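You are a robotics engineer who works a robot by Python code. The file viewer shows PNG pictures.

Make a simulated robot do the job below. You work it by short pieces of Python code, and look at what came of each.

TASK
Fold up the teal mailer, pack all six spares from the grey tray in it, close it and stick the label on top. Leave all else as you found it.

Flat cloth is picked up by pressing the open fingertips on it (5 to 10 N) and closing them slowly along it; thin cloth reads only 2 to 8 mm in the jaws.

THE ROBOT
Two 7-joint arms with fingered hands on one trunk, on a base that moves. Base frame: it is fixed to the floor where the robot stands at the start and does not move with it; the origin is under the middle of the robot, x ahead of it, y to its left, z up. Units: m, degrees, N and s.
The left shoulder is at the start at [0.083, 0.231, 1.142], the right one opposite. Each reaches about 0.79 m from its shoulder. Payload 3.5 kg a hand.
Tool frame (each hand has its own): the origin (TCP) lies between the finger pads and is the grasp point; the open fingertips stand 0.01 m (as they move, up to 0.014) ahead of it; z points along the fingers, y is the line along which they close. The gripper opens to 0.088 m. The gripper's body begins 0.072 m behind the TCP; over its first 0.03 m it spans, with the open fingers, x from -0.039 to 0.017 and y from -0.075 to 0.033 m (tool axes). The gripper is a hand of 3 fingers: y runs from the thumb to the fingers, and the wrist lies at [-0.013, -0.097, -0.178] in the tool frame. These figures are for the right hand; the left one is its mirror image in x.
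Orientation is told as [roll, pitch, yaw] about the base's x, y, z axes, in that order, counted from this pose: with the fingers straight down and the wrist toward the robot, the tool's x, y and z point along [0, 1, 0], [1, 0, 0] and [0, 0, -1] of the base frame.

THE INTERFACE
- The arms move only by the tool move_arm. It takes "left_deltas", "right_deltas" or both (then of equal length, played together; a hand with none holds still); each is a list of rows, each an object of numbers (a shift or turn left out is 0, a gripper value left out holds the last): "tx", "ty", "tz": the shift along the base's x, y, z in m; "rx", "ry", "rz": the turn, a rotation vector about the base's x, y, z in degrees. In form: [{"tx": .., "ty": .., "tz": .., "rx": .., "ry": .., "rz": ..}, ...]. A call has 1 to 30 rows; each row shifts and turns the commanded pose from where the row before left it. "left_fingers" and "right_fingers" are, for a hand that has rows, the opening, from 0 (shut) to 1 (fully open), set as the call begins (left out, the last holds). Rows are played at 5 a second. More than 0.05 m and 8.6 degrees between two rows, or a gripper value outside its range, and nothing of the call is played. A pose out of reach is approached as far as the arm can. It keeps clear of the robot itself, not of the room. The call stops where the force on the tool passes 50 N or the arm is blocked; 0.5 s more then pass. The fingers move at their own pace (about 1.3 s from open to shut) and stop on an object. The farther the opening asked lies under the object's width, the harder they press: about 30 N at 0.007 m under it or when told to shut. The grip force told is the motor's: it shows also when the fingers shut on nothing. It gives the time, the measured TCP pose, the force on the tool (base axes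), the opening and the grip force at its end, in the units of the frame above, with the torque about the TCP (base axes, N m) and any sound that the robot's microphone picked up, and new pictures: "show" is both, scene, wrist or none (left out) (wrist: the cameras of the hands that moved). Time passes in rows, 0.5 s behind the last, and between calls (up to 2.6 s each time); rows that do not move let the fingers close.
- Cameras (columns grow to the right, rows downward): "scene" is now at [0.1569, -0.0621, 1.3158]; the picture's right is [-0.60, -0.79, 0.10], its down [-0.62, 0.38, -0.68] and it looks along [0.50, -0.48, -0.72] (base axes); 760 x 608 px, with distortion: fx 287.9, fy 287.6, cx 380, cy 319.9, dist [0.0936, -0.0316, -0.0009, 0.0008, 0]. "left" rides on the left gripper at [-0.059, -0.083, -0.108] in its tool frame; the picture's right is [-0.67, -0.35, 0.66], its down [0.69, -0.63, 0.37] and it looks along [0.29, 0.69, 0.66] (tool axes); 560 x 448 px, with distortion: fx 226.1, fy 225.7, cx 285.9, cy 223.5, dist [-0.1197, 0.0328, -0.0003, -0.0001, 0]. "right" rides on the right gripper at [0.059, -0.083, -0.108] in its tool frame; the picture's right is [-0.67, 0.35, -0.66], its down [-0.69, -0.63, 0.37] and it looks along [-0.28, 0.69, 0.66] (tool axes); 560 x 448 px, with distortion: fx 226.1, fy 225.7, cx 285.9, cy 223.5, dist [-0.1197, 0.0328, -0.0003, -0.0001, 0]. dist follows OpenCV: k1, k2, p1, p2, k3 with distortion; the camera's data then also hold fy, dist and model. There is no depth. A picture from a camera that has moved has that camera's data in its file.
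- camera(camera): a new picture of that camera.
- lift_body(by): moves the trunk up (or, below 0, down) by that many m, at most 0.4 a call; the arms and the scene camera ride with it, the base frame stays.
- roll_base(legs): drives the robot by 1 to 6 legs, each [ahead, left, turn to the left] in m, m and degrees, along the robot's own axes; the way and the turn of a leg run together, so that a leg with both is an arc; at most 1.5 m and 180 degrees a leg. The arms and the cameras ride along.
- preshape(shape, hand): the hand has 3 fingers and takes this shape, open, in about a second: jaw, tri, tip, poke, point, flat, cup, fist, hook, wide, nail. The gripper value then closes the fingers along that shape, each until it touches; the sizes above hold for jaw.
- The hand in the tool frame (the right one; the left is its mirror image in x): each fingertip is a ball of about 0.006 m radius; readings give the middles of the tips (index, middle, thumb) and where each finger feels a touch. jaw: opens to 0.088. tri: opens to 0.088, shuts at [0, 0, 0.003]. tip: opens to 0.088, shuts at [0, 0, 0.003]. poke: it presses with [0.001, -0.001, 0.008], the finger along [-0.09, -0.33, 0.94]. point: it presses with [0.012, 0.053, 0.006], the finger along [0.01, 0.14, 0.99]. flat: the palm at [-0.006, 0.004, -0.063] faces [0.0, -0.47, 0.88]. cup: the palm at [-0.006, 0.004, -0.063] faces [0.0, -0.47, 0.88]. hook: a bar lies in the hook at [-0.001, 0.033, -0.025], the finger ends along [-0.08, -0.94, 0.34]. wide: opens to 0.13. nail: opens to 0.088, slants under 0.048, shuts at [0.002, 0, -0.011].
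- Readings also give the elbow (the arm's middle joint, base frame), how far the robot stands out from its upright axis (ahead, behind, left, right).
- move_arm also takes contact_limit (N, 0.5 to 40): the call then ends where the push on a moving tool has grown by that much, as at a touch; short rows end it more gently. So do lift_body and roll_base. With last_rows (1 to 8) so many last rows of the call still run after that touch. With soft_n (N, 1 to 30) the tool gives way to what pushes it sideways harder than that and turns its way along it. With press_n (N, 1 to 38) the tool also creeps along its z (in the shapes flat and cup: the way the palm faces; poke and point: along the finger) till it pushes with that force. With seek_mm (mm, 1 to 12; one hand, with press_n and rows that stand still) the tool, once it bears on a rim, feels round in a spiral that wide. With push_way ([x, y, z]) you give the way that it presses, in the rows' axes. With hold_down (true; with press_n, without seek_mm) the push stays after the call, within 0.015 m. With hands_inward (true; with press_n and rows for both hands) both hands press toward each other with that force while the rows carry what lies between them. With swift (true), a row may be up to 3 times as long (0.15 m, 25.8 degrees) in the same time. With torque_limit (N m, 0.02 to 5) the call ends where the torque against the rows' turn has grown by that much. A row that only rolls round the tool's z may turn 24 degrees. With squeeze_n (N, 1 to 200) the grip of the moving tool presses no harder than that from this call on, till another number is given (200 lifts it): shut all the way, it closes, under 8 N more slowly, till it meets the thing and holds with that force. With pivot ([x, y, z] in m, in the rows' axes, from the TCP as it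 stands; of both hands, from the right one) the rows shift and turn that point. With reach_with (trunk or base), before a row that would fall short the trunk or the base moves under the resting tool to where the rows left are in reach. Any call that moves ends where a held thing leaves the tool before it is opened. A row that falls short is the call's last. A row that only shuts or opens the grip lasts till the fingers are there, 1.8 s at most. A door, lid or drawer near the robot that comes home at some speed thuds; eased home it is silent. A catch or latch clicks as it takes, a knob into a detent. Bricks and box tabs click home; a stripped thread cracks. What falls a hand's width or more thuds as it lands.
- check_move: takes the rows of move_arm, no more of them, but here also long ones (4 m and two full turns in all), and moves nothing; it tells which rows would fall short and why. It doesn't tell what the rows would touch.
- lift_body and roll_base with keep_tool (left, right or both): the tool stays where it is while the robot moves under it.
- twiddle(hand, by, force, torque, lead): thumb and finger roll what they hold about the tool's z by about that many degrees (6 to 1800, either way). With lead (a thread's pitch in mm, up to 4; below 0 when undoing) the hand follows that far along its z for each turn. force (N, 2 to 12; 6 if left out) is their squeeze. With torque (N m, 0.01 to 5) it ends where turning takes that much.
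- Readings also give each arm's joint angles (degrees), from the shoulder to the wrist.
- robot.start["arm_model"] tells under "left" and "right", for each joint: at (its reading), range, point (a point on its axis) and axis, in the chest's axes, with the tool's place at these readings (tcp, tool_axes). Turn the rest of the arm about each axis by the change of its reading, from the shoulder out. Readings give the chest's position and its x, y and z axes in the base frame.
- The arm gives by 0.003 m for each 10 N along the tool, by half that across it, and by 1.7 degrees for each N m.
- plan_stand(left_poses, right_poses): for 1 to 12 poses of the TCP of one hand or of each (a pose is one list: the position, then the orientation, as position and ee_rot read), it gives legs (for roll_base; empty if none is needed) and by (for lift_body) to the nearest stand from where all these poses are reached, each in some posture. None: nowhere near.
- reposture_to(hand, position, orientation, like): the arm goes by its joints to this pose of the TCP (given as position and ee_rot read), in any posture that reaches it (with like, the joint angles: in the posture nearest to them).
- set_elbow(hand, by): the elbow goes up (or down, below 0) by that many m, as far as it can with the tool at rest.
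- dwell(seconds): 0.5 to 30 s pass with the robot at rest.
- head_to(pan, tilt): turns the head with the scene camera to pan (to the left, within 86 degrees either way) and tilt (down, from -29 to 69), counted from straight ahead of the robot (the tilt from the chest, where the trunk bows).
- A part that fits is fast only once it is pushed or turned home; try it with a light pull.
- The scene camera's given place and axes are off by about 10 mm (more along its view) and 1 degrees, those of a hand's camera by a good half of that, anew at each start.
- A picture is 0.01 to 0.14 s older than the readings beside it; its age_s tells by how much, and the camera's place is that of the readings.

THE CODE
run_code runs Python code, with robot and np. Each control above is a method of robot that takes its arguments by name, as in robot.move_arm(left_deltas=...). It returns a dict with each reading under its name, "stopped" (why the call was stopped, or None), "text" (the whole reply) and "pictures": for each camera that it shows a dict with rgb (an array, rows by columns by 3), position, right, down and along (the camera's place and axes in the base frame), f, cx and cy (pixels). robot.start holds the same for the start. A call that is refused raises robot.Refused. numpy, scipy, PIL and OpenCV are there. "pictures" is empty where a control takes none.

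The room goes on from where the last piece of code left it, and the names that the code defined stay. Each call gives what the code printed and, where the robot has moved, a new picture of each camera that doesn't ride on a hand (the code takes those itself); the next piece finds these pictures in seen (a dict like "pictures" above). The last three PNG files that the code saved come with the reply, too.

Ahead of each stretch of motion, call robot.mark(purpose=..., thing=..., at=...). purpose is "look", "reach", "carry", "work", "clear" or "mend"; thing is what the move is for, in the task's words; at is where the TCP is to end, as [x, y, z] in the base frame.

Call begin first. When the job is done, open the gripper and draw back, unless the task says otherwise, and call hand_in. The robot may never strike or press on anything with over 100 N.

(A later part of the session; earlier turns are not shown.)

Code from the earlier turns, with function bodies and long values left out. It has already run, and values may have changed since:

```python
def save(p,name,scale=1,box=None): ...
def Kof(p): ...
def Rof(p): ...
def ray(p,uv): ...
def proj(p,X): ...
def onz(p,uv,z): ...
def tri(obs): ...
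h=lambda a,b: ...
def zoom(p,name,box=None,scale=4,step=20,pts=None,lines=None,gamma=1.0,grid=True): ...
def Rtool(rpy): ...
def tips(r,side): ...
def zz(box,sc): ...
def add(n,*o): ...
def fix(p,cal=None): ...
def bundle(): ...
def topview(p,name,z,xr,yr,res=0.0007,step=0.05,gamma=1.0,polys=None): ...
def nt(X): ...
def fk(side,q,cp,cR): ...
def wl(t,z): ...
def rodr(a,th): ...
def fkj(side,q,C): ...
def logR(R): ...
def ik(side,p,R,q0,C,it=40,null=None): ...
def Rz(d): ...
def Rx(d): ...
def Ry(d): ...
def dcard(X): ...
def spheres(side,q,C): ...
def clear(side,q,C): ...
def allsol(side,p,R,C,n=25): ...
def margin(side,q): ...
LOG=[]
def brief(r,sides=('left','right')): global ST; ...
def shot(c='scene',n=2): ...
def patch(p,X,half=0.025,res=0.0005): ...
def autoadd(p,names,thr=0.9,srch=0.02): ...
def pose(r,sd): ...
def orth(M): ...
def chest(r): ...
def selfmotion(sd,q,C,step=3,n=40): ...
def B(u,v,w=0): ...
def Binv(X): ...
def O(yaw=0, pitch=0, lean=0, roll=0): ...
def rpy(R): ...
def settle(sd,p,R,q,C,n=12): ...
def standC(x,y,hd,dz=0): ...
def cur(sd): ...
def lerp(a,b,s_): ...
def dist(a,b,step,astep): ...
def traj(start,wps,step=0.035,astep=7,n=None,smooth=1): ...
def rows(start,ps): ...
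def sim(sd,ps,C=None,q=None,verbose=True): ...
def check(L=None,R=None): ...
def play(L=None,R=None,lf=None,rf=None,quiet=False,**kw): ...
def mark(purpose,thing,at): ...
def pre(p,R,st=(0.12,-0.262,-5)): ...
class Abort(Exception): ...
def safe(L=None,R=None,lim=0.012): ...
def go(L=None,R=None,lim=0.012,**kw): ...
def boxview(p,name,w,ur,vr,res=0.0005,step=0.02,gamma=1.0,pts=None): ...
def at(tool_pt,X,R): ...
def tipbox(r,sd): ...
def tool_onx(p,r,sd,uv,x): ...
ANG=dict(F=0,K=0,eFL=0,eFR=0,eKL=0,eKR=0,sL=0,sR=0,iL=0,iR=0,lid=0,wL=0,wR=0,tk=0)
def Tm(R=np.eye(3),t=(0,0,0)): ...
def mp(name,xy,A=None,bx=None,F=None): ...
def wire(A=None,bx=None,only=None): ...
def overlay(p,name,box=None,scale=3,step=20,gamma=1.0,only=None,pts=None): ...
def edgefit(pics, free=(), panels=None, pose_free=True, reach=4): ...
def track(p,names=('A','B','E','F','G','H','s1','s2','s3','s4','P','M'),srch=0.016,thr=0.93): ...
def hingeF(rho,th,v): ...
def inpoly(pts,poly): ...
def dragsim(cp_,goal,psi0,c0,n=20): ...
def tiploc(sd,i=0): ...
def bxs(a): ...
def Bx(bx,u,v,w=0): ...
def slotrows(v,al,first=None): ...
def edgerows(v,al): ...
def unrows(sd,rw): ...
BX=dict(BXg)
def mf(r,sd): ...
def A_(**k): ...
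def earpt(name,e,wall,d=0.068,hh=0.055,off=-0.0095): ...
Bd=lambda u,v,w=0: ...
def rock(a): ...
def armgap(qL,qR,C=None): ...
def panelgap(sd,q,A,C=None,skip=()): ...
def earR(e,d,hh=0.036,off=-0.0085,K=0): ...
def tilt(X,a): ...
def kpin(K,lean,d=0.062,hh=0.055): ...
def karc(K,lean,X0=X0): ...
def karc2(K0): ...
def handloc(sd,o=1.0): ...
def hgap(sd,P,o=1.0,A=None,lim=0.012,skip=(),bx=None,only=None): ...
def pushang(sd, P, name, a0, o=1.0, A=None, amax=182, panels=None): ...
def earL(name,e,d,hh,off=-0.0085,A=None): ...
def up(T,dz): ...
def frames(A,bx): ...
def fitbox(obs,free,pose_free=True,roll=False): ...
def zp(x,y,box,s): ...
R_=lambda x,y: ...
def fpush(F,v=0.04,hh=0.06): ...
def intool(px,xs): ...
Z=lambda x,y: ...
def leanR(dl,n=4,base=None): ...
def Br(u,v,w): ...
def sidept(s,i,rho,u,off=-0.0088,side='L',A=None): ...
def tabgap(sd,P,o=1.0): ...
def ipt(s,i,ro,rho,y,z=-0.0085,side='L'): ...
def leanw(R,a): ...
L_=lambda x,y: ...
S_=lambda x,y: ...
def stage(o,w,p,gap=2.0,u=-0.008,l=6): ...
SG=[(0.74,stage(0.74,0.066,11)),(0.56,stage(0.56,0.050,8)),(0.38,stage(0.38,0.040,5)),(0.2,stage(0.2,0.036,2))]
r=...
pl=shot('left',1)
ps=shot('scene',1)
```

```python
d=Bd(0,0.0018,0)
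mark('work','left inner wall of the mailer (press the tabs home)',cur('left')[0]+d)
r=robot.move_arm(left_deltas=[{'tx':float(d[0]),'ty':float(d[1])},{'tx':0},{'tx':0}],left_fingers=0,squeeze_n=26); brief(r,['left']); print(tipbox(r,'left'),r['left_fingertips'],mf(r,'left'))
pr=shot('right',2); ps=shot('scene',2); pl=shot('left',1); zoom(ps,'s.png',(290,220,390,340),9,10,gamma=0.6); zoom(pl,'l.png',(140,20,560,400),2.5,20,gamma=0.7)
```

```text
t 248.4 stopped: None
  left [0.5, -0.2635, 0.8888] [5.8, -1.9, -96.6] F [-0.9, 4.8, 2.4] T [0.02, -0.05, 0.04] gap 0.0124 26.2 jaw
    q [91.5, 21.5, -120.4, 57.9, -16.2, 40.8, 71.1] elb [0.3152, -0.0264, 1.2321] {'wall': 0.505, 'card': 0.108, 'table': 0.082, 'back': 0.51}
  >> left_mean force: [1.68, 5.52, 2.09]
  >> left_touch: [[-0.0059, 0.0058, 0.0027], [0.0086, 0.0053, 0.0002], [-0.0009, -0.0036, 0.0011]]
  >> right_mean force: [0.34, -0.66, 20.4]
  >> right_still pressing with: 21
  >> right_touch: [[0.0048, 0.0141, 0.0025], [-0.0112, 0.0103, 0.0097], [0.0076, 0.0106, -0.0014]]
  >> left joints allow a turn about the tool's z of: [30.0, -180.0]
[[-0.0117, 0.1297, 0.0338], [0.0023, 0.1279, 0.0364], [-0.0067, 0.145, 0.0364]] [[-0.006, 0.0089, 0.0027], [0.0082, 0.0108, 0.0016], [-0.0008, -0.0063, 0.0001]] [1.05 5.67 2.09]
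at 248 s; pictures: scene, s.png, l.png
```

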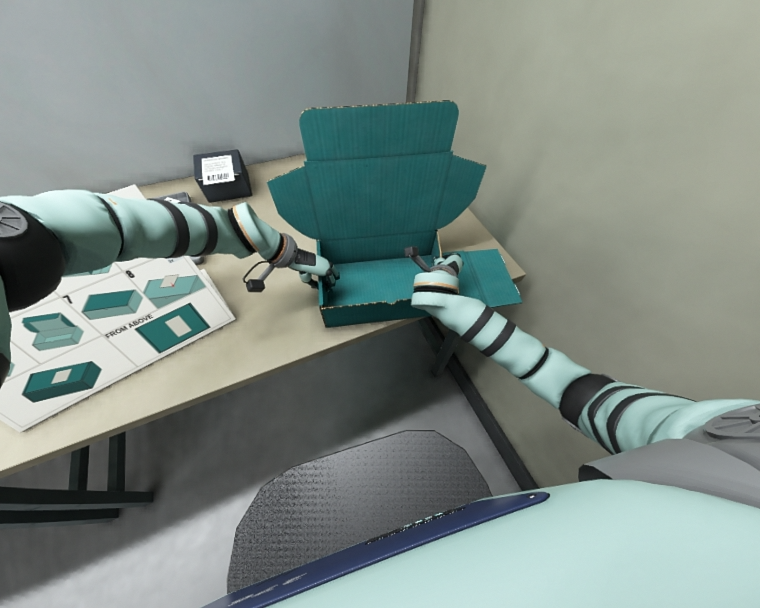

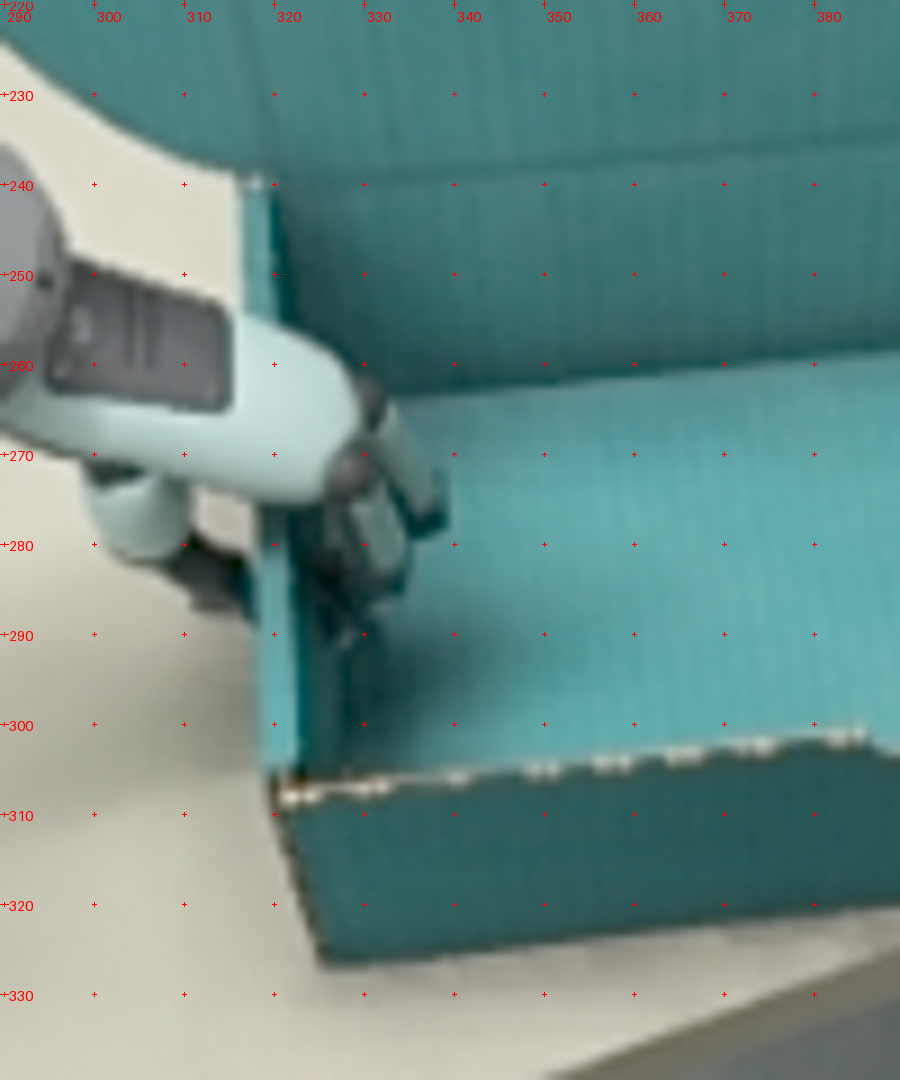

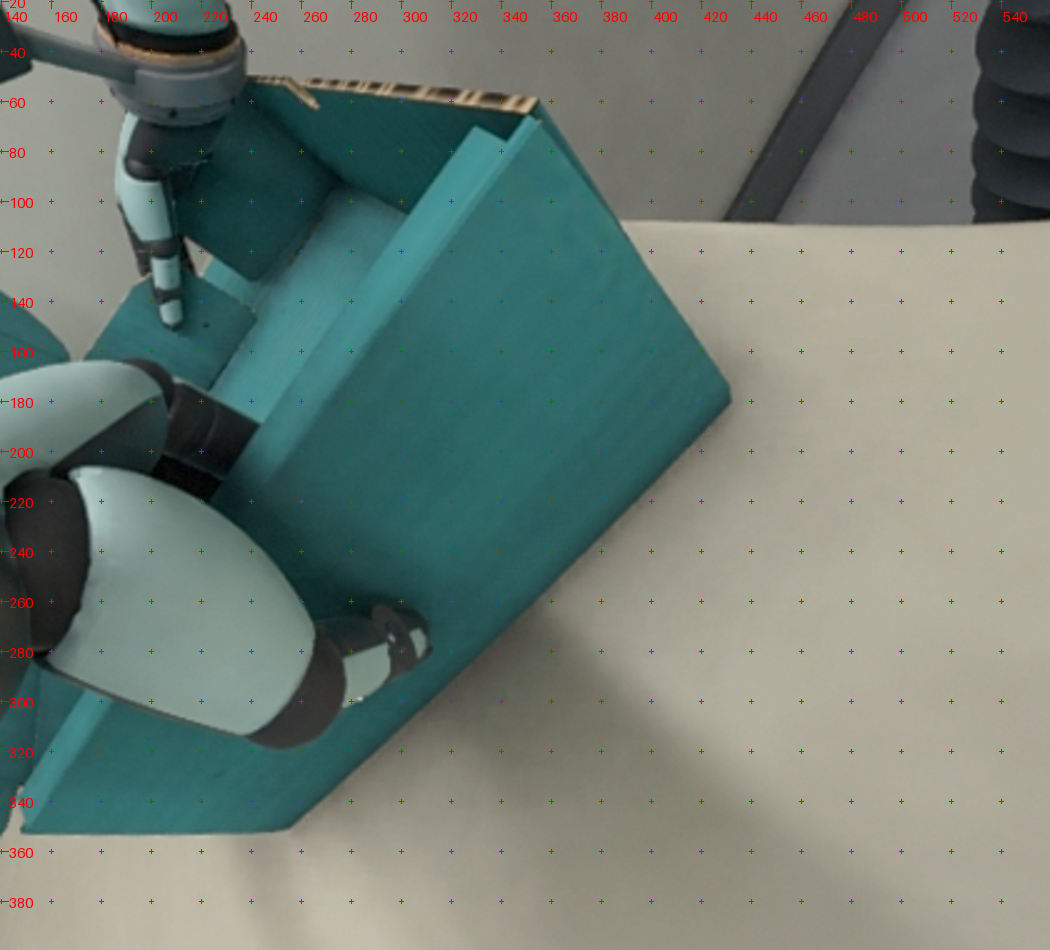

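```python
d=Bd(0,0.002,0)
r=robot.move_arm(left_deltas=[{'tx':float(d[0]),'ty':float(d[1])},{'tx':float(d[0]),'ty':float(d[1]),'tz':-0.002},{'tz':-0.002},{'tx':0},{'tx':0},{'tx':0},{'tx':0}],press_n=16,push_way=[0,0,-1]); brief(r,['left']); print(tipbox(r,'left'),r['left_fingertips'],mf(r,'left'))
ps=shot('scene',2); pl=shot('left',1); zoom(ps,'s.png',(290,220,390,340),9,10,gamma=0.6); zoom(pl,'l.png',(140,20,560,400),2.5,20,gamma=0.7)
```

```text
t 250.3 stopped: None
  left [0.5006, -0.2628, 0.8861] [5.9, -2.2, -96.7] F [2.9, -1.5, 16.1] T [-0.04, 0.04, 0.26] gap 0.013 26.6 jaw
    q [90.4, 21.1, -120.0, 56.3, -16.4, 41.6, 70.1] elb [0.3162, -0.0259, 1.2254] {'wall': 0.504, 'card': 0.106, 'table': 0.077, 'back': 0.51}
  >> left_mean force: [-2.89, 1.02, 15.54]
  >> left_touch: [[-0.0127, 0.0067, 0.0022], [0.0081, 0.0069, 0.0011], [-0.0019, -0.0015, -0.0009]]
  >> right_mean force: [3.65, -1.35, 20.26]
  >> right_still pressing with: 21
  >> right_touch: [[0.0054, 0.0131, 0.003], [-0.0113, 0.0102, 0.0086], [0.008, 0.0102, -0.0009]]
  >> left joints allow a turn about the tool's z of: [30.0, -180.0]
[[-0.018, 0.1304, 0.0309], [0.0025, 0.1286, 0.0343], [-0.0075, 0.1453, 0.0342]] [[-0.0128, 0.009, 0.0022], [0.0079, 0.0108, 0.001], [-0.002, -0.0058, -0.0005]] [-2.99  0.69 15.54]
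at 250 s; pictures: scene, s.png, l.png
```

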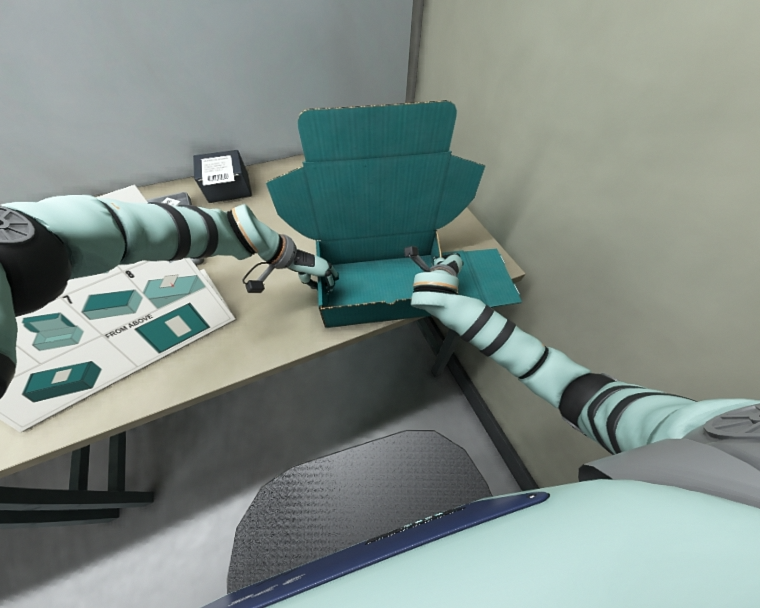

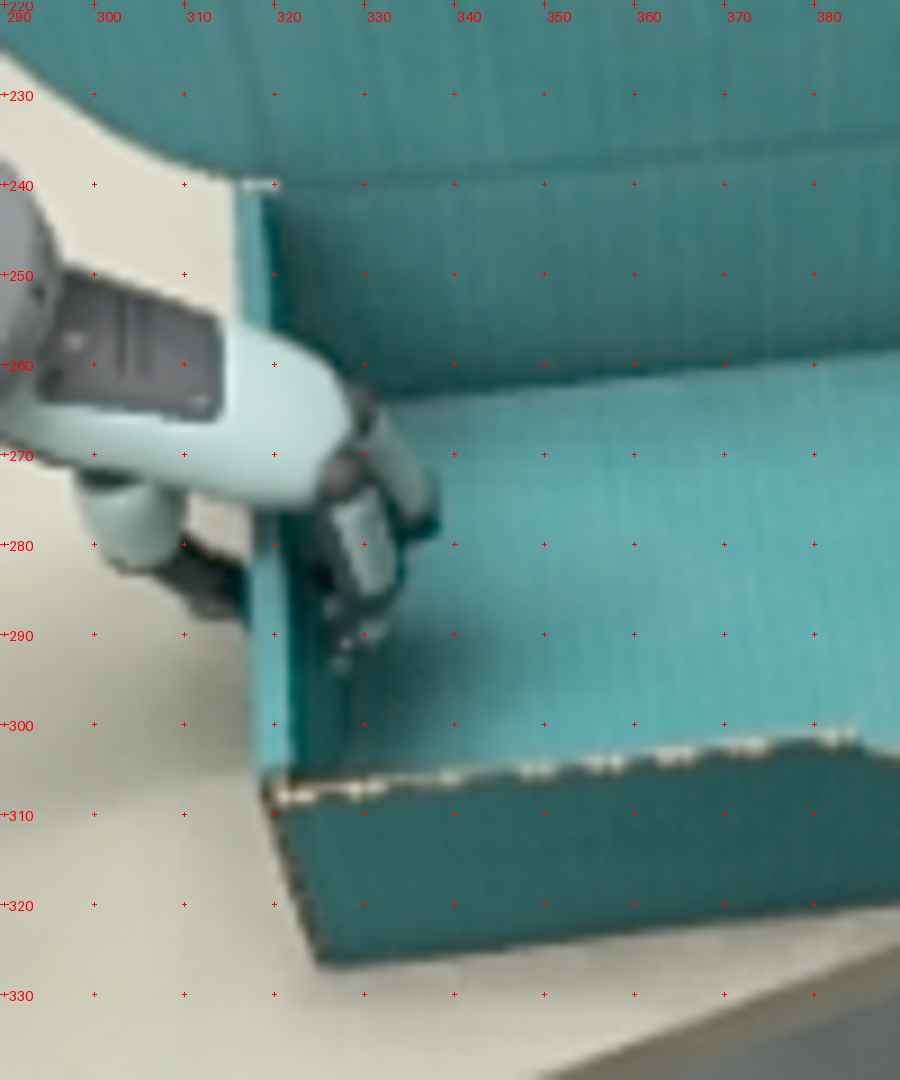

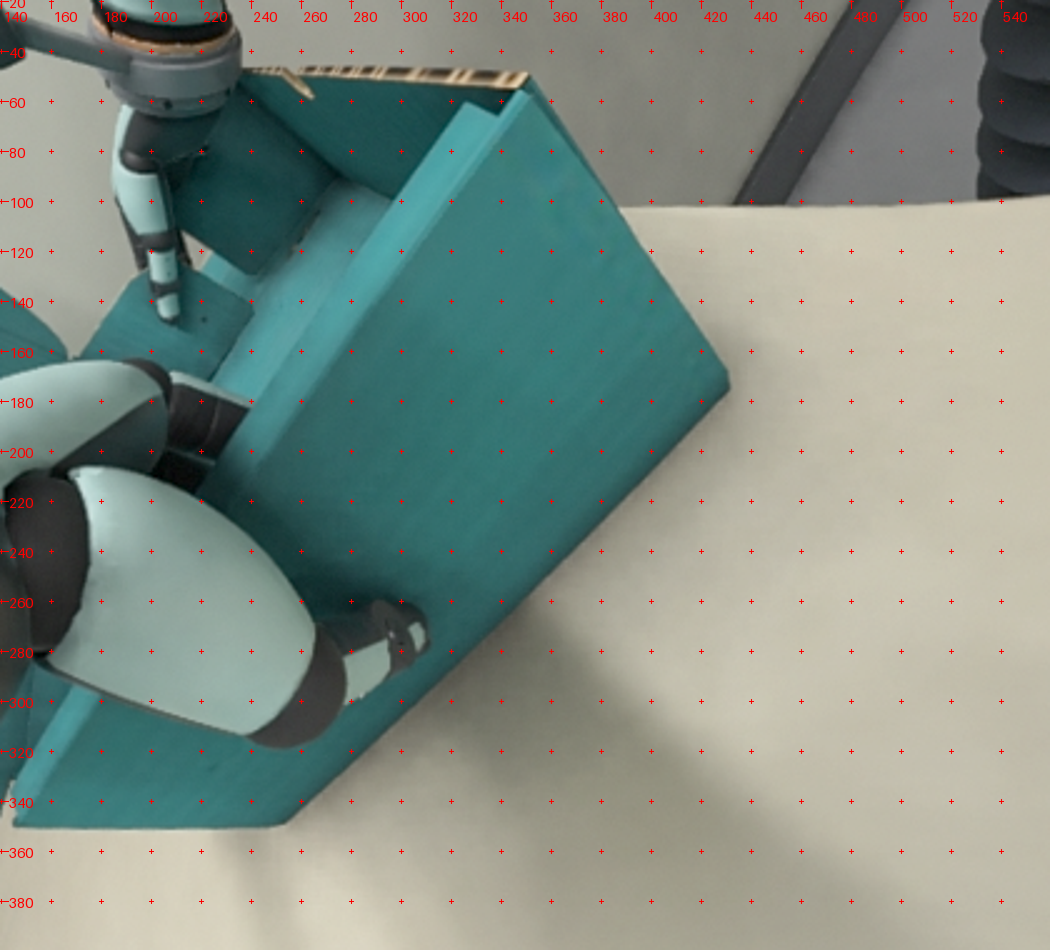

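```python
for L in LOG[-12:]:
    print(L['clock'],[ln for ln in L['text'].split('\n') if any(k in ln.lower() for k in ('click','sound','heard','thud','micro'))])
print(set(k for L in LOG for k in L))
ps=shot('scene',6); pf=fix(ps)
pts=np.vstack([mp('base',np.array([[u,v,0]]))[0] for u in (0.085,0.066,0.032,-0.032) for v in (0.1343,0.139)])
zoom(ps,'s.png',(305,230,350,320),12,10,gamma=0.45,pts=proj(pf,pts))
```

```text
237.8 []
237.8 []
241.7 []
241.7 []
243.3 []
244.3 []
244.3 []
245.9 []
247.2 []
247.2 []
248.4 []
250.3 []
{'left_fingertips', 'left_force', 'right_ee_rot', 'right_shape', 'right hand out of reach, approached as far as the arm can', 'text', 'trunk travel left (down, up)', 'left_shape', 'right_finger_gap', 'clock', 'robot x, y, heading', 'chest position', 'stopped in row 4 (right hand)', 'left_grasp_force', 'left_ee_rot', "left joints allow a turn about the tool's z of", 'left_finger_gap', 'stopped in row 6 (right hand)', 'left_wrist_torque', 'right_position', 'right_still pressing with', 'stopped', 'left_mean force', 'head pan, tilt', 'right_mean force', 'right_joint angles', 'left_still pressing with', 'left_touch', 'right_force', 'left_position', 'stands out', "right joints allow a turn about the tool's z of", 'chest axes', 'right_elbow', 'right_touch', 'right_wrist_torque', 'right_fingertips', 'right_grasp_force', 'left_elbow', 'left_joint angles'}
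at 250 s; pictures: s.png
```

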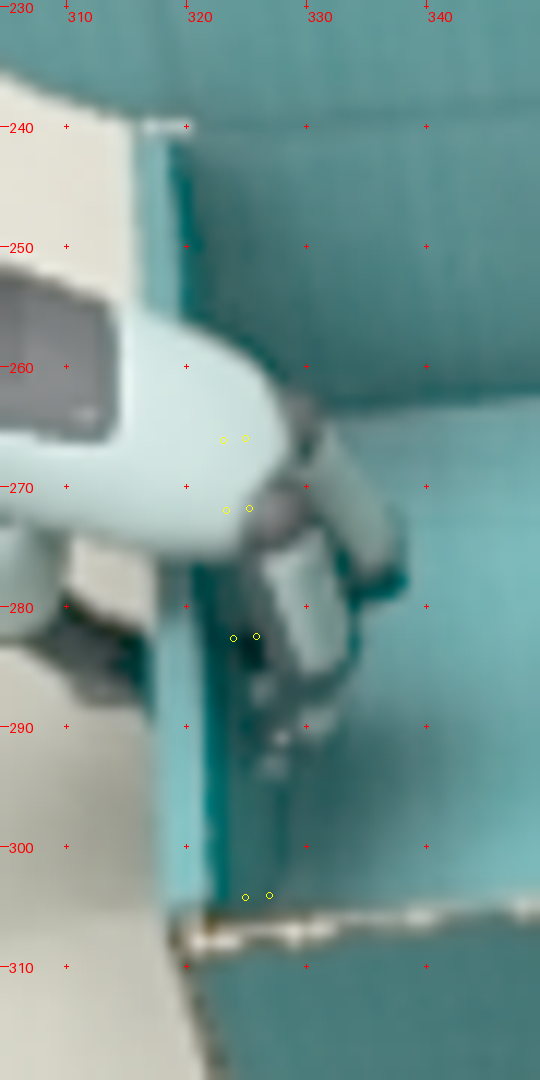

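```python
r=robot.move_arm(left_deltas=[{'tz':0.004},{'tz':0.0035},{'tx':0},{'tx':0},{'tx':0}],left_fingers=0,squeeze_n=200); brief(r,['left']); print(tipbox(r,'left'),r['left_fingertips'],mf(r,'left'))
ps=shot('scene',4); pl=shot('left',1); zoom(ps,'s.png',(305,230,350,320),12,10,gamma=0.45,pts=proj(fix(ps),pts)); zoom(pl,'l.png',(280,30,380,110),8,10,gamma=0.7)
```

```text
t 251.4 stopped: None
  left [0.501, -0.2617, 0.8873] [5.5, -1.8, -96.6] F [1.8, -2.6, 1.3] T [-0.07, 0.03, 0.06] gap 0.0116 30.4 jaw
    q [91.1, 21.5, -120.4, 57.4, -16.4, 41.2, 70.9] elb [0.3154, -0.0268, 1.2304] {'wall': 0.506, 'card': 0.106, 'table': 0.08, 'back': 0.51}
  >> left_mean force: [1.09, -2.49, 1.65]
  >> left_touch: [[-0.0056, 0.0074, 0.0035], [0.0087, 0.008, 0.0017], [-0.0001, -0.001, -0.0004]]
  >> right_mean force: [0.03, -0.24, 21.07]
  >> right_still pressing with: 21
  >> right_touch: [[0.0054, 0.013, 0.0024], [-0.0108, 0.0096, 0.0091], [0.0088, 0.0097, -0.001]]
  >> left joints allow a turn about the tool's z of: [30.0, -180.0]
[[-0.01, 0.1308, 0.0332], [0.004, 0.1295, 0.0351], [-0.0053, 0.1455, 0.0349]] [[-0.005, 0.0097, 0.0019], [0.0091, 0.0111, 0.0014], [-0.0002, -0.0049, 0.0002]] [ 1.36 -2.35  1.65]
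at 251 s; pictures: scene, s.png, l.png
```

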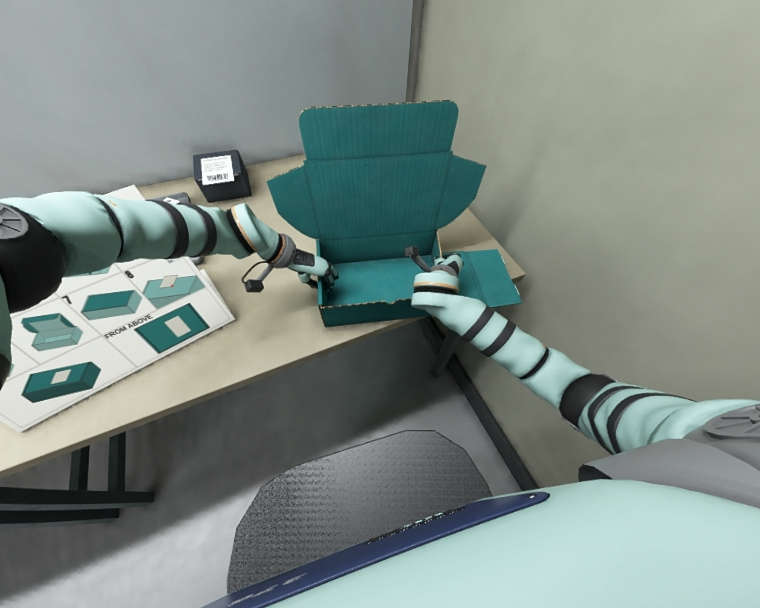

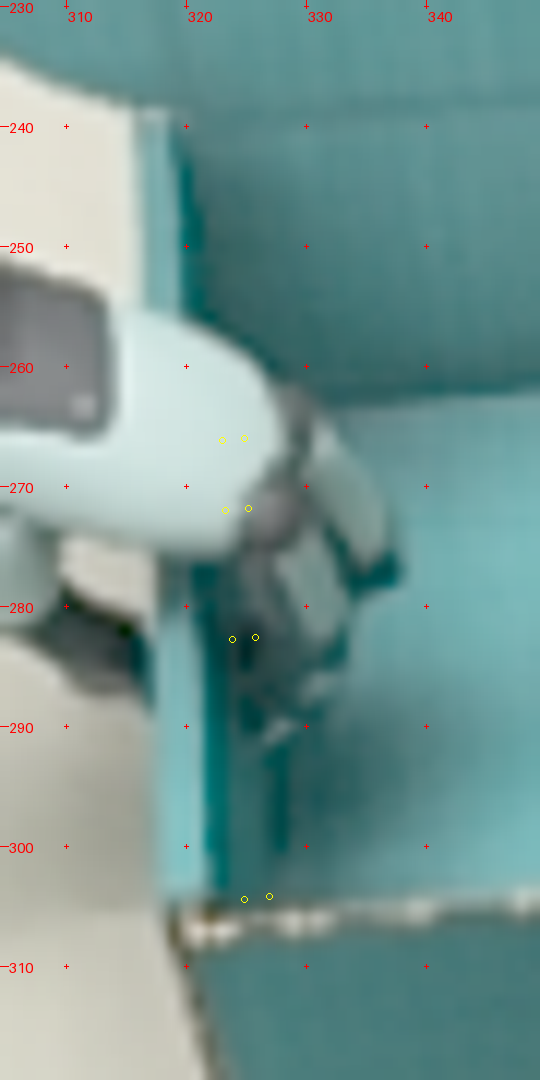

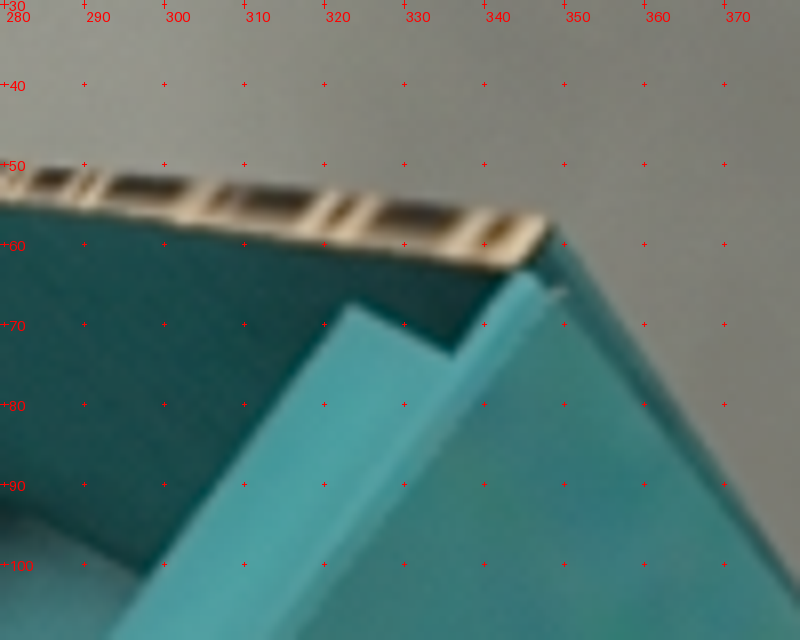

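```python
pf=fix(pl); o=Binv(np.array(pf['position'])); print('cam',o.round(4))
def onu(px,u):
    d=Bd(0,0,0)*0+np.asarray(ray(pf,px)).ravel()@Rz(BX['psi']); return (o+d*(u-o[0])/d[0]).round(4)
def onw(px,w):
    d=np.asarray(ray(pf,px)).ravel()@Rz(BX['psi']); return (o+d*(w-o[2])/d[2]).round(4)
Z=lambda x,y: zp(x,y,(280,30),8)
for nm,px in (('strip inner',Z(350,302)),('strip outer',Z(456,356)),('side top in',Z(520,270)),('side top out',Z(560,296)),('F top end in',Z(512,268)),('F top end out',Z(548,216))):
    print(nm,[onw(px,w).tolist() for w in (0.081,0.083,0.086)])
```

```text
cam [-0.0655  0.2165  0.1249]
strip inner [[-0.0905, 0.1209, 0.081], [-0.0893, 0.1252, 0.083], [-0.0876, 0.1318, 0.086]]
strip outer [[-0.0891, 0.1334, 0.081], [-0.088, 0.1372, 0.083], [-0.0864, 0.1429, 0.086]]
side top in [[-0.0936, 0.1334, 0.081], [-0.0923, 0.1371, 0.083], [-0.0904, 0.1428, 0.086]]
side top out [[-0.0927, 0.1377, 0.081], [-0.0915, 0.1413, 0.083], [-0.0896, 0.1467, 0.086]]
F top end in [[-0.0936, 0.1326, 0.081], [-0.0923, 0.1365, 0.083], [-0.0904, 0.1422, 0.086]]
F top end out [[-0.0963, 0.1324, 0.081], [-0.0949, 0.1362, 0.083], [-0.0928, 0.142, 0.086]]
at 251 s; pictures: none, as the robot has not moved
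```

```python
d=Bd(0,-0.001,0)
mark('work','left inner wall of the mailer (press its top down)',cur('left')[0]+[0,0,-0.014])
r=robot.move_arm(left_deltas=[{'tx':float(d[0]),'ty':float(d[1])},{'tz':-0.004},{'tz':-0.004},{'tz':-0.003}]+[{'tx':0}]*5,left_fingers=0,squeeze_n=14,press_n=28,push_way=[0,0,-1]); brief(r,['left']); print(tipbox(r,'left'),r['left_fingertips'],mf(r,'left'))
ps=shot('scene',4); pl=shot('left',1); zoom(ps,'s.png',(305,230,350,320),12,10,gamma=0.45,pts=proj(fix(ps),pts)); zoom(pl,'l.png',(140,0,460,380),2.5,20,gamma=0.7)
```

```text
t 253.4 stopped: None
  left [0.4998, -0.2638, 0.8676] [5.5, -1.8, -96.5] F [0.3, -1.1, 26.3] T [0.18, 0.17, 0.09] gap 0.0113 13.9 jaw
    q [88.2, 19.0, -120.2, 52.6, -16.9, 42.6, 69.5] elb [0.3113, -0.0339, 1.2125] {'wall': 0.504, 'card': 0.101, 'table': 0.061, 'back': 0.511}
  >> left_mean force: [-0.38, -0.62, 21.42]
  >> left_touch: [[-0.0052, 0.0059, 0.0023], [0.0088, 0.0061, 0.0005], [0.0013, -0.0029, 0.0011]]
  >> right_mean force: [4.19, -1.14, 20.6]
  >> right_still pressing with: 21
  >> right_touch: [[0.0049, 0.0127, 0.0029], [-0.0109, 0.01, 0.0091], [0.0088, 0.0102, -0.0002]]
  >> left joints allow a turn about the tool's z of: [20.0, -180.0]
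[[-0.0105, 0.1283, 0.0131], [0.003, 0.1278, 0.0161], [-0.0053, 0.145, 0.0147]] [[-0.0046, 0.01, 0.0024], [0.0091, 0.0106, 0.0007], [0.0008, -0.0067, 0.0008]] [-0.31 -0.66 21.42]
at 253 s; pictures: scene, s.png, l.png
```

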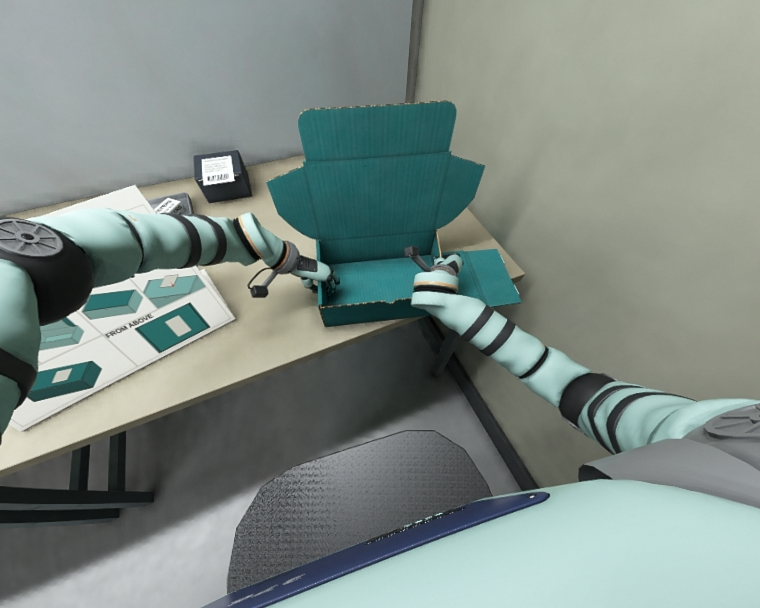

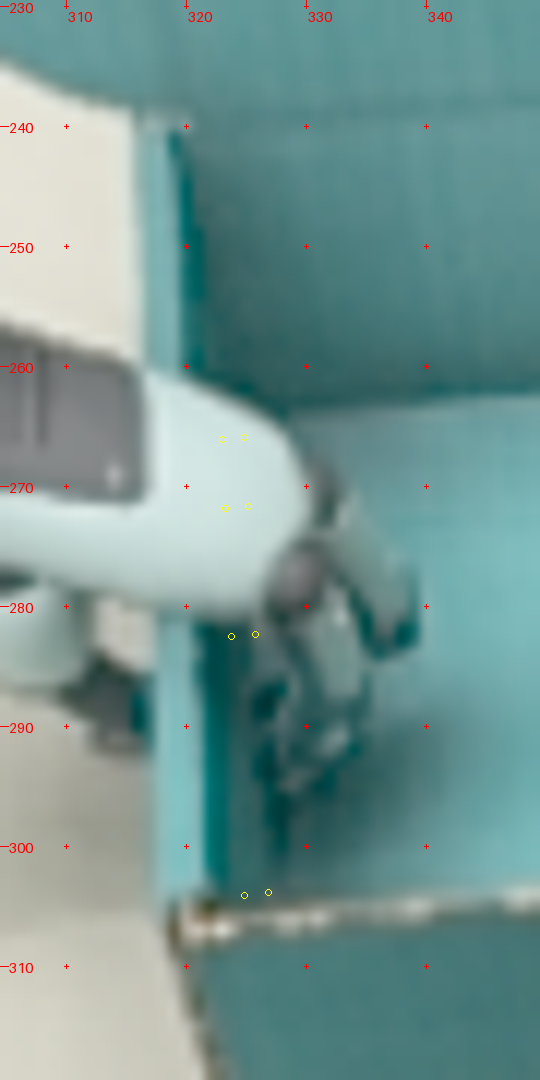

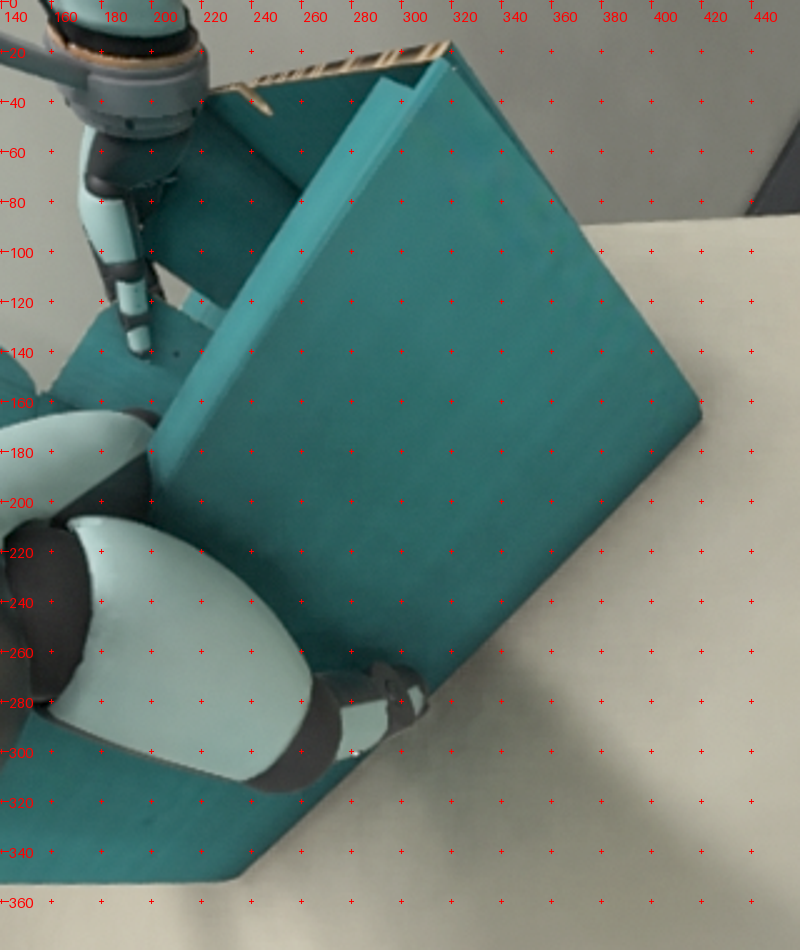

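```python
pl=shot('left',4); zoom(pl,'l.png',(270,5,350,65),12,10,gamma=0.7)
pr=shot('right',3); zoom(pr,'r.png',(0,200,400,448),2.8,20,gamma=0.6)
```

```text
at 253 s; pictures: l.png, r.png
```

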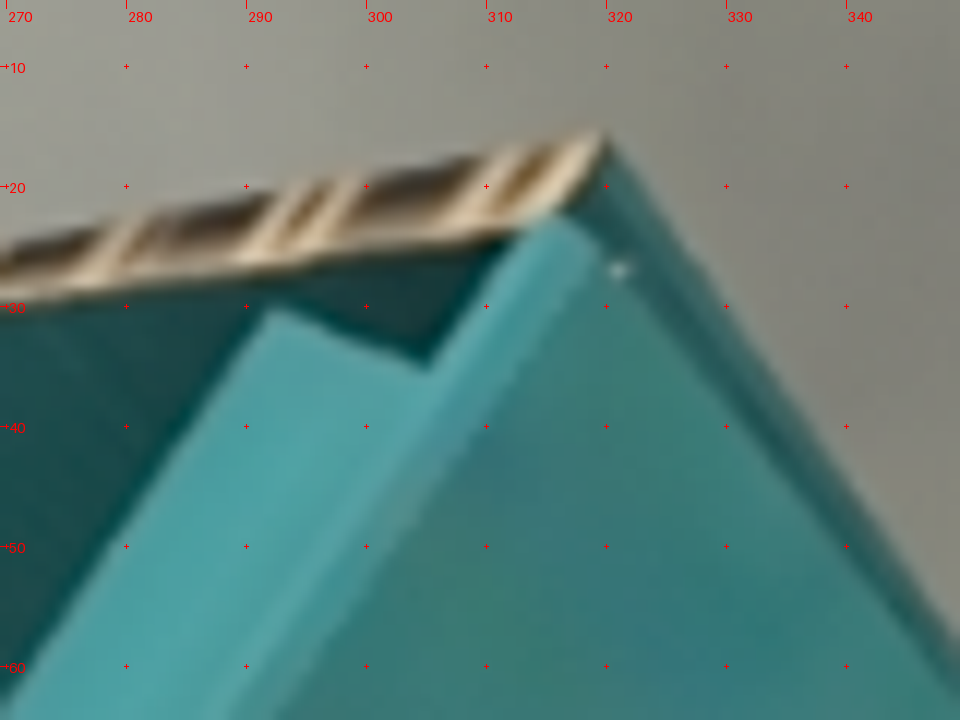

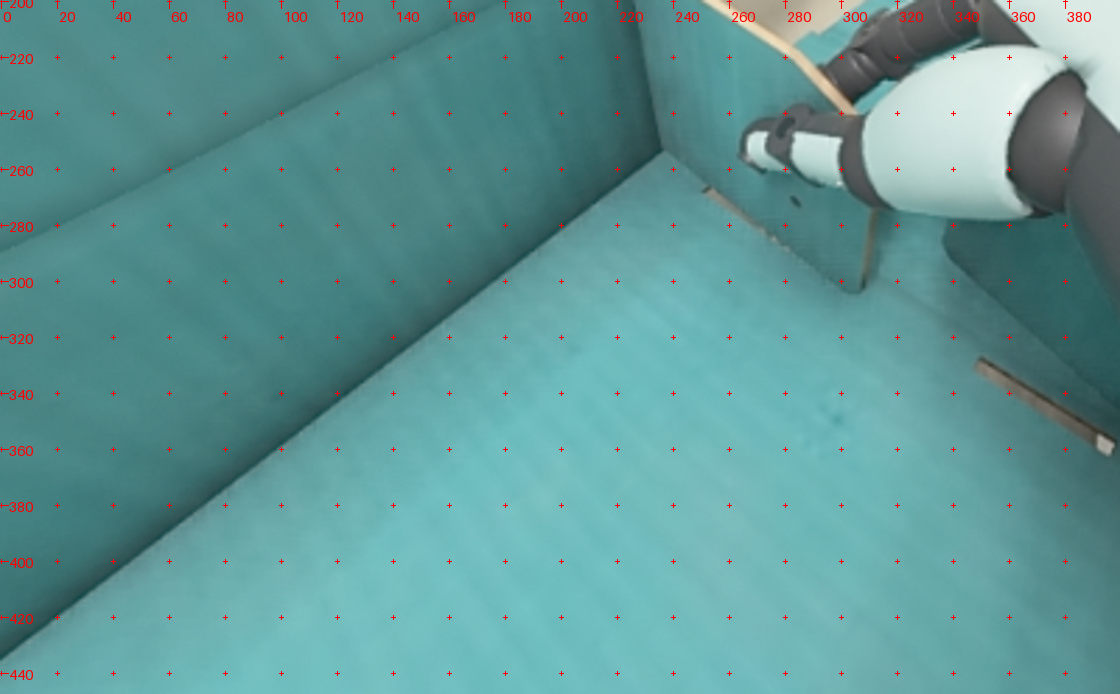

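```python
pf=fix(pl); o=Binv(np.array(pf['position'])); print('cam',o.round(4))
Z=lambda x,y: zp(x,y,(270,5),12)
for nm,px in (('strip inner',Z(268,306)),('strip outer',Z(428,372)),('side top in',Z(535,225)),('side top out',Z(610,268)),('F top end in',Z(545,230)),('F top end out',Z(606,132))):
    print(nm,[onw(px,w).tolist() for w in (0.081,0.083,0.085,0.086)])
zoom(pr,'r.png',(335,310,410,375),12,10,gamma=0.7)
pf=fix(pr); o=Binv(np.array(pf['position']))
for px in ((349.5,326.5),(347.5,331),(396,357),(394,362)): print(onw(px,0.0))
```

```text
cam [-0.0659  0.2139  0.1063]
strip inner [[-0.0913, 0.1188, 0.081], [-0.0893, 0.1263, 0.083], [-0.0873, 0.1338, 0.085], [-0.0863, 0.1376, 0.086]]
strip outer [[-0.0888, 0.1346, 0.081], [-0.087, 0.1409, 0.083], [-0.0852, 0.1471, 0.085], [-0.0843, 0.1503, 0.086]]
side top in [[-0.0929, 0.135, 0.081], [-0.0908, 0.1412, 0.083], [-0.0886, 0.1475, 0.085], [-0.0876, 0.1506, 0.086]]
side top out [[-0.0914, 0.1413, 0.081], [-0.0894, 0.147, 0.083], [-0.0874, 0.1527, 0.085], [-0.0864, 0.1556, 0.086]]
F top end in [[-0.0927, 0.1359, 0.081], [-0.0906, 0.142, 0.083], [-0.0885, 0.1482, 0.085], [-0.0874, 0.1513, 0.086]]
F top end out [[-0.0953, 0.1355, 0.081], [-0.093, 0.1417, 0.083], [-0.0907, 0.1478, 0.085], [-0.0895, 0.1509, 0.086]]
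[-0.0307 -0.1412 -0.    ]
[-0.0311 -0.1373  0.    ]
[-0.0665 -0.14    0.    ]
[-0.0665 -0.1361  0.    ]
at 253 s; pictures: r.png
```

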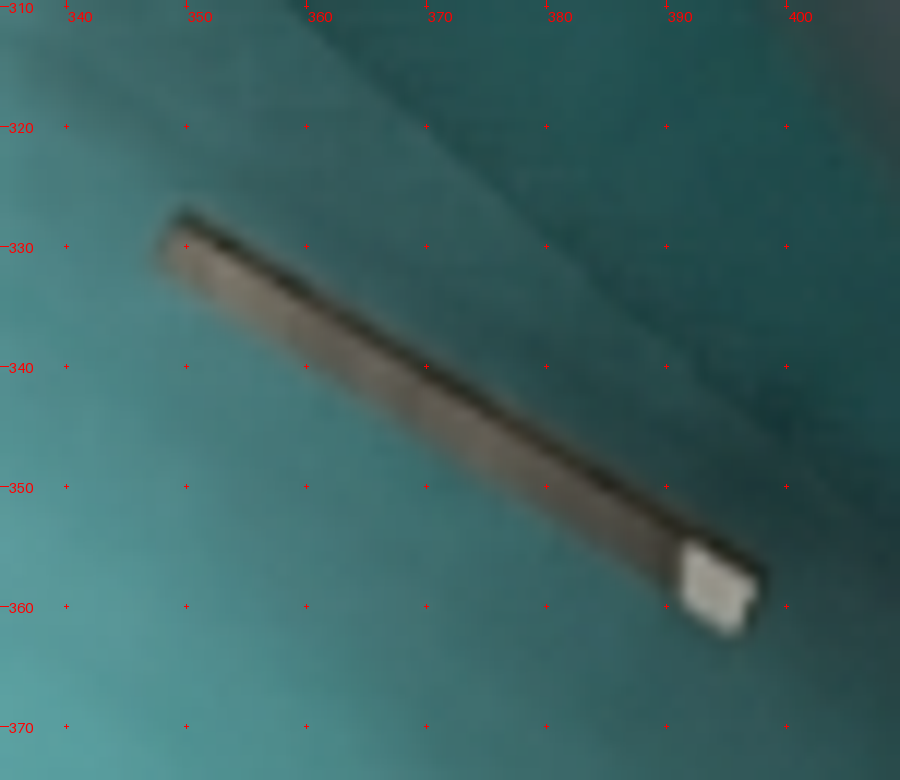

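```python
r=robot.move_arm(left_deltas=[{'tx':0}]*7,left_fingers=0,squeeze_n=8,press_n=38,push_way=[0,0,-1]); brief(r,['left']); print(tipbox(r,'left'),r['left_fingertips'],mf(r,'left'))
pl=shot('left',4); zoom(pl,'l.png',(265,0,345,60),12,10,gamma=0.7); ps=shot('scene',4); zoom(ps,'s.png',(305,230,350,320),12,10,gamma=0.45,pts=proj(fix(ps),pts))
```

```text
t 255.0 stopped: None
  left [0.4993, -0.2639, 0.867] [5.3, -1.5, -96.4] F [-0.4, -4.6, 37.6] T [0.47, 0.41, 0.14] gap 0.0117 7.9 jaw
    q [88.0, 18.5, -120.4, 51.7, -17.1, 43.0, 69.6] elb [0.3139, -0.0366, 1.2138] {'wall': 0.503, 'card': 0.102, 'table': 0.06, 'back': 0.51}
  >> left_mean force: [0.18, -2.71, 35.41]
  >> left_touch: [[-0.0045, 0.0054, 0.0014], -, [0.0007, -0.0044, 0.0006]]
  >> right_mean force: [6.95, -1.08, 20.82]
  >> right_still pressing with: 21
  >> right_touch: [[0.005, 0.0124, 0.0033], [-0.0111, 0.0101, 0.0089], [0.0089, 0.0096, -0.0014]]
  >> left joints allow a turn about the tool's z of: [20.0, -180.0]
[[-0.011, 0.1281, 0.0124], [0.0026, 0.1285, 0.0139], [-0.0058, 0.1478, 0.0149]] [[-0.0046, 0.01, 0.0024], [0.009, 0.0097, 0.0022], [0.0008, -0.0096, -0.0001]] [ 0.48 -2.67 35.41]
at 255 s; pictures: scene, l.png, s.png
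```

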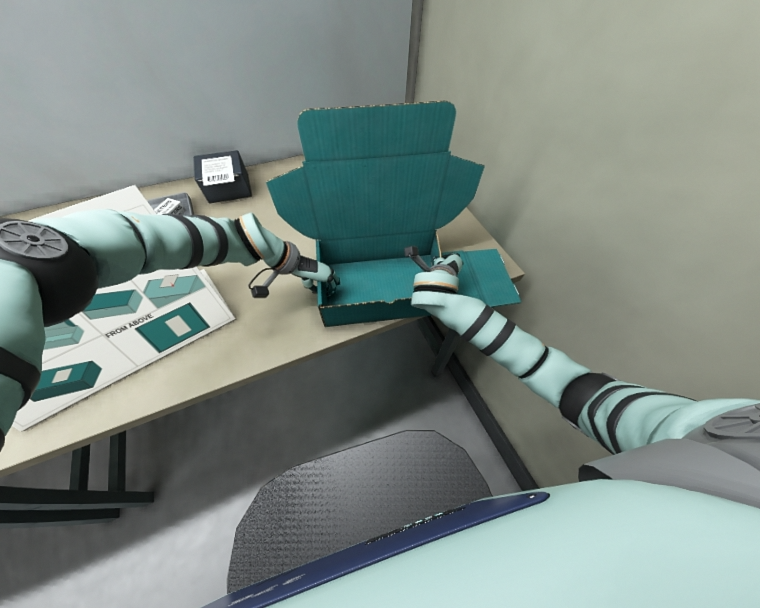

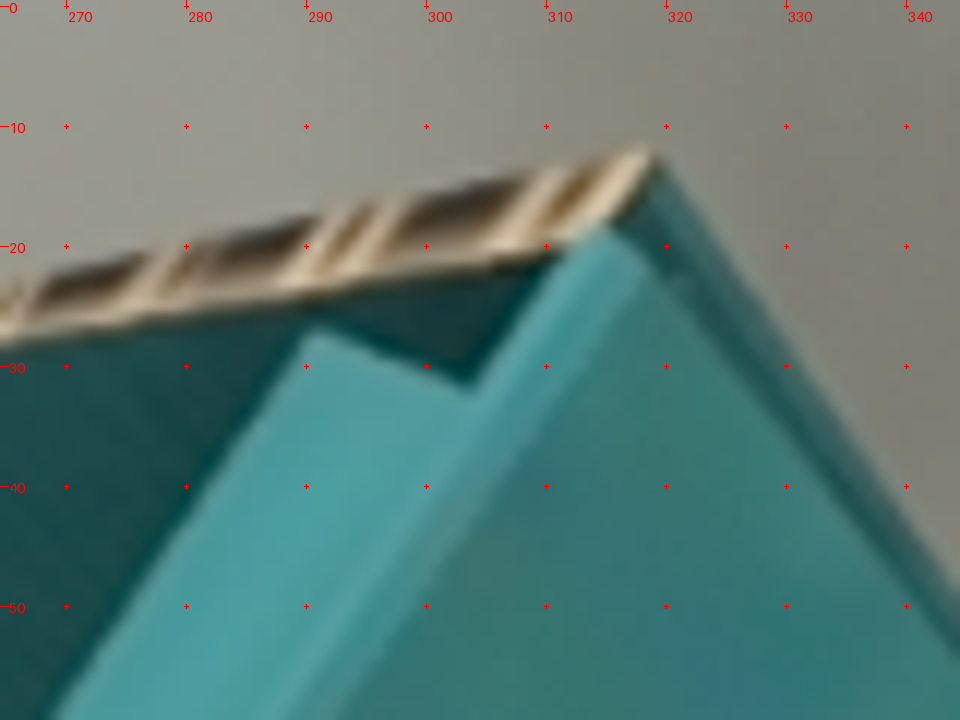

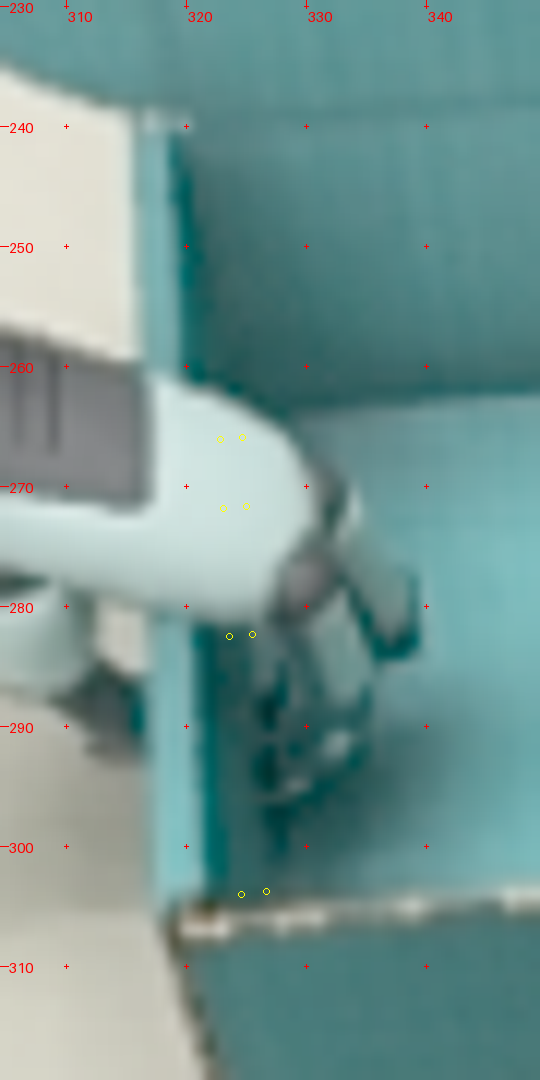

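```python
r=robot.move_arm(left_deltas=[{'tz':0.005},{'tz':0.005},{'tz':0.003},{'tx':0},{'tx':0},{'tx':0}],left_fingers=0,squeeze_n=200); brief(r,['left']); print(tipbox(r,'left'),r['left_fingertips'],mf(r,'left'))
pl=shot('left',4); zoom(pl,'l.png',(265,0,345,60),12,10,gamma=0.7); ps=shot('scene',4); zoom(ps,'s.png',(305,230,350,320),12,10,gamma=0.45,pts=proj(fix(ps),pts))
```

```text
t 256.3 stopped: None
  left [0.4993, -0.2626, 0.8665] [5.4, -1.4, -96.7] F [1.8, -3.4, 9.9] T [0.42, 0.16, 0.12] gap 0.0069 30.3 jaw
    q [88.5, 19.1, -120.3, 53.2, -17.2, 42.3, 69.8] elb [0.3156, -0.0358, 1.214] {'wall': 0.501, 'card': 0.104, 'table': 0.061, 'back': 0.511}
  >> left_mean force: [2.11, -3.6, 9.3]
  >> left_touch: [[-0.0045, 0.0049, 0.0019], [0.0092, 0.0046, 0.0022], [-0.0005, -0.0036, 0.0009]]
  >> right_mean force: [0.94, -0.44, 20.94]
  >> right_still pressing with: 21
  >> right_touch: [[0.0048, 0.0132, 0.0036], [-0.011, 0.0106, 0.0092], [0.0079, 0.0101, -0.0013]]
  >> left joints allow a turn about the tool's z of: [20.0, -180.0]
[[-0.0114, 0.1317, 0.0107], [0.0023, 0.1309, 0.0137], [-0.0074, 0.1459, 0.0138]] [[-0.005, 0.0077, 0.0035], [0.009, 0.0085, 0.0019], [-0.0007, -0.0064, 0.0005]] [ 2.5  -3.34  9.3 ]
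at 256 s; pictures: scene, l.png, s.png
```

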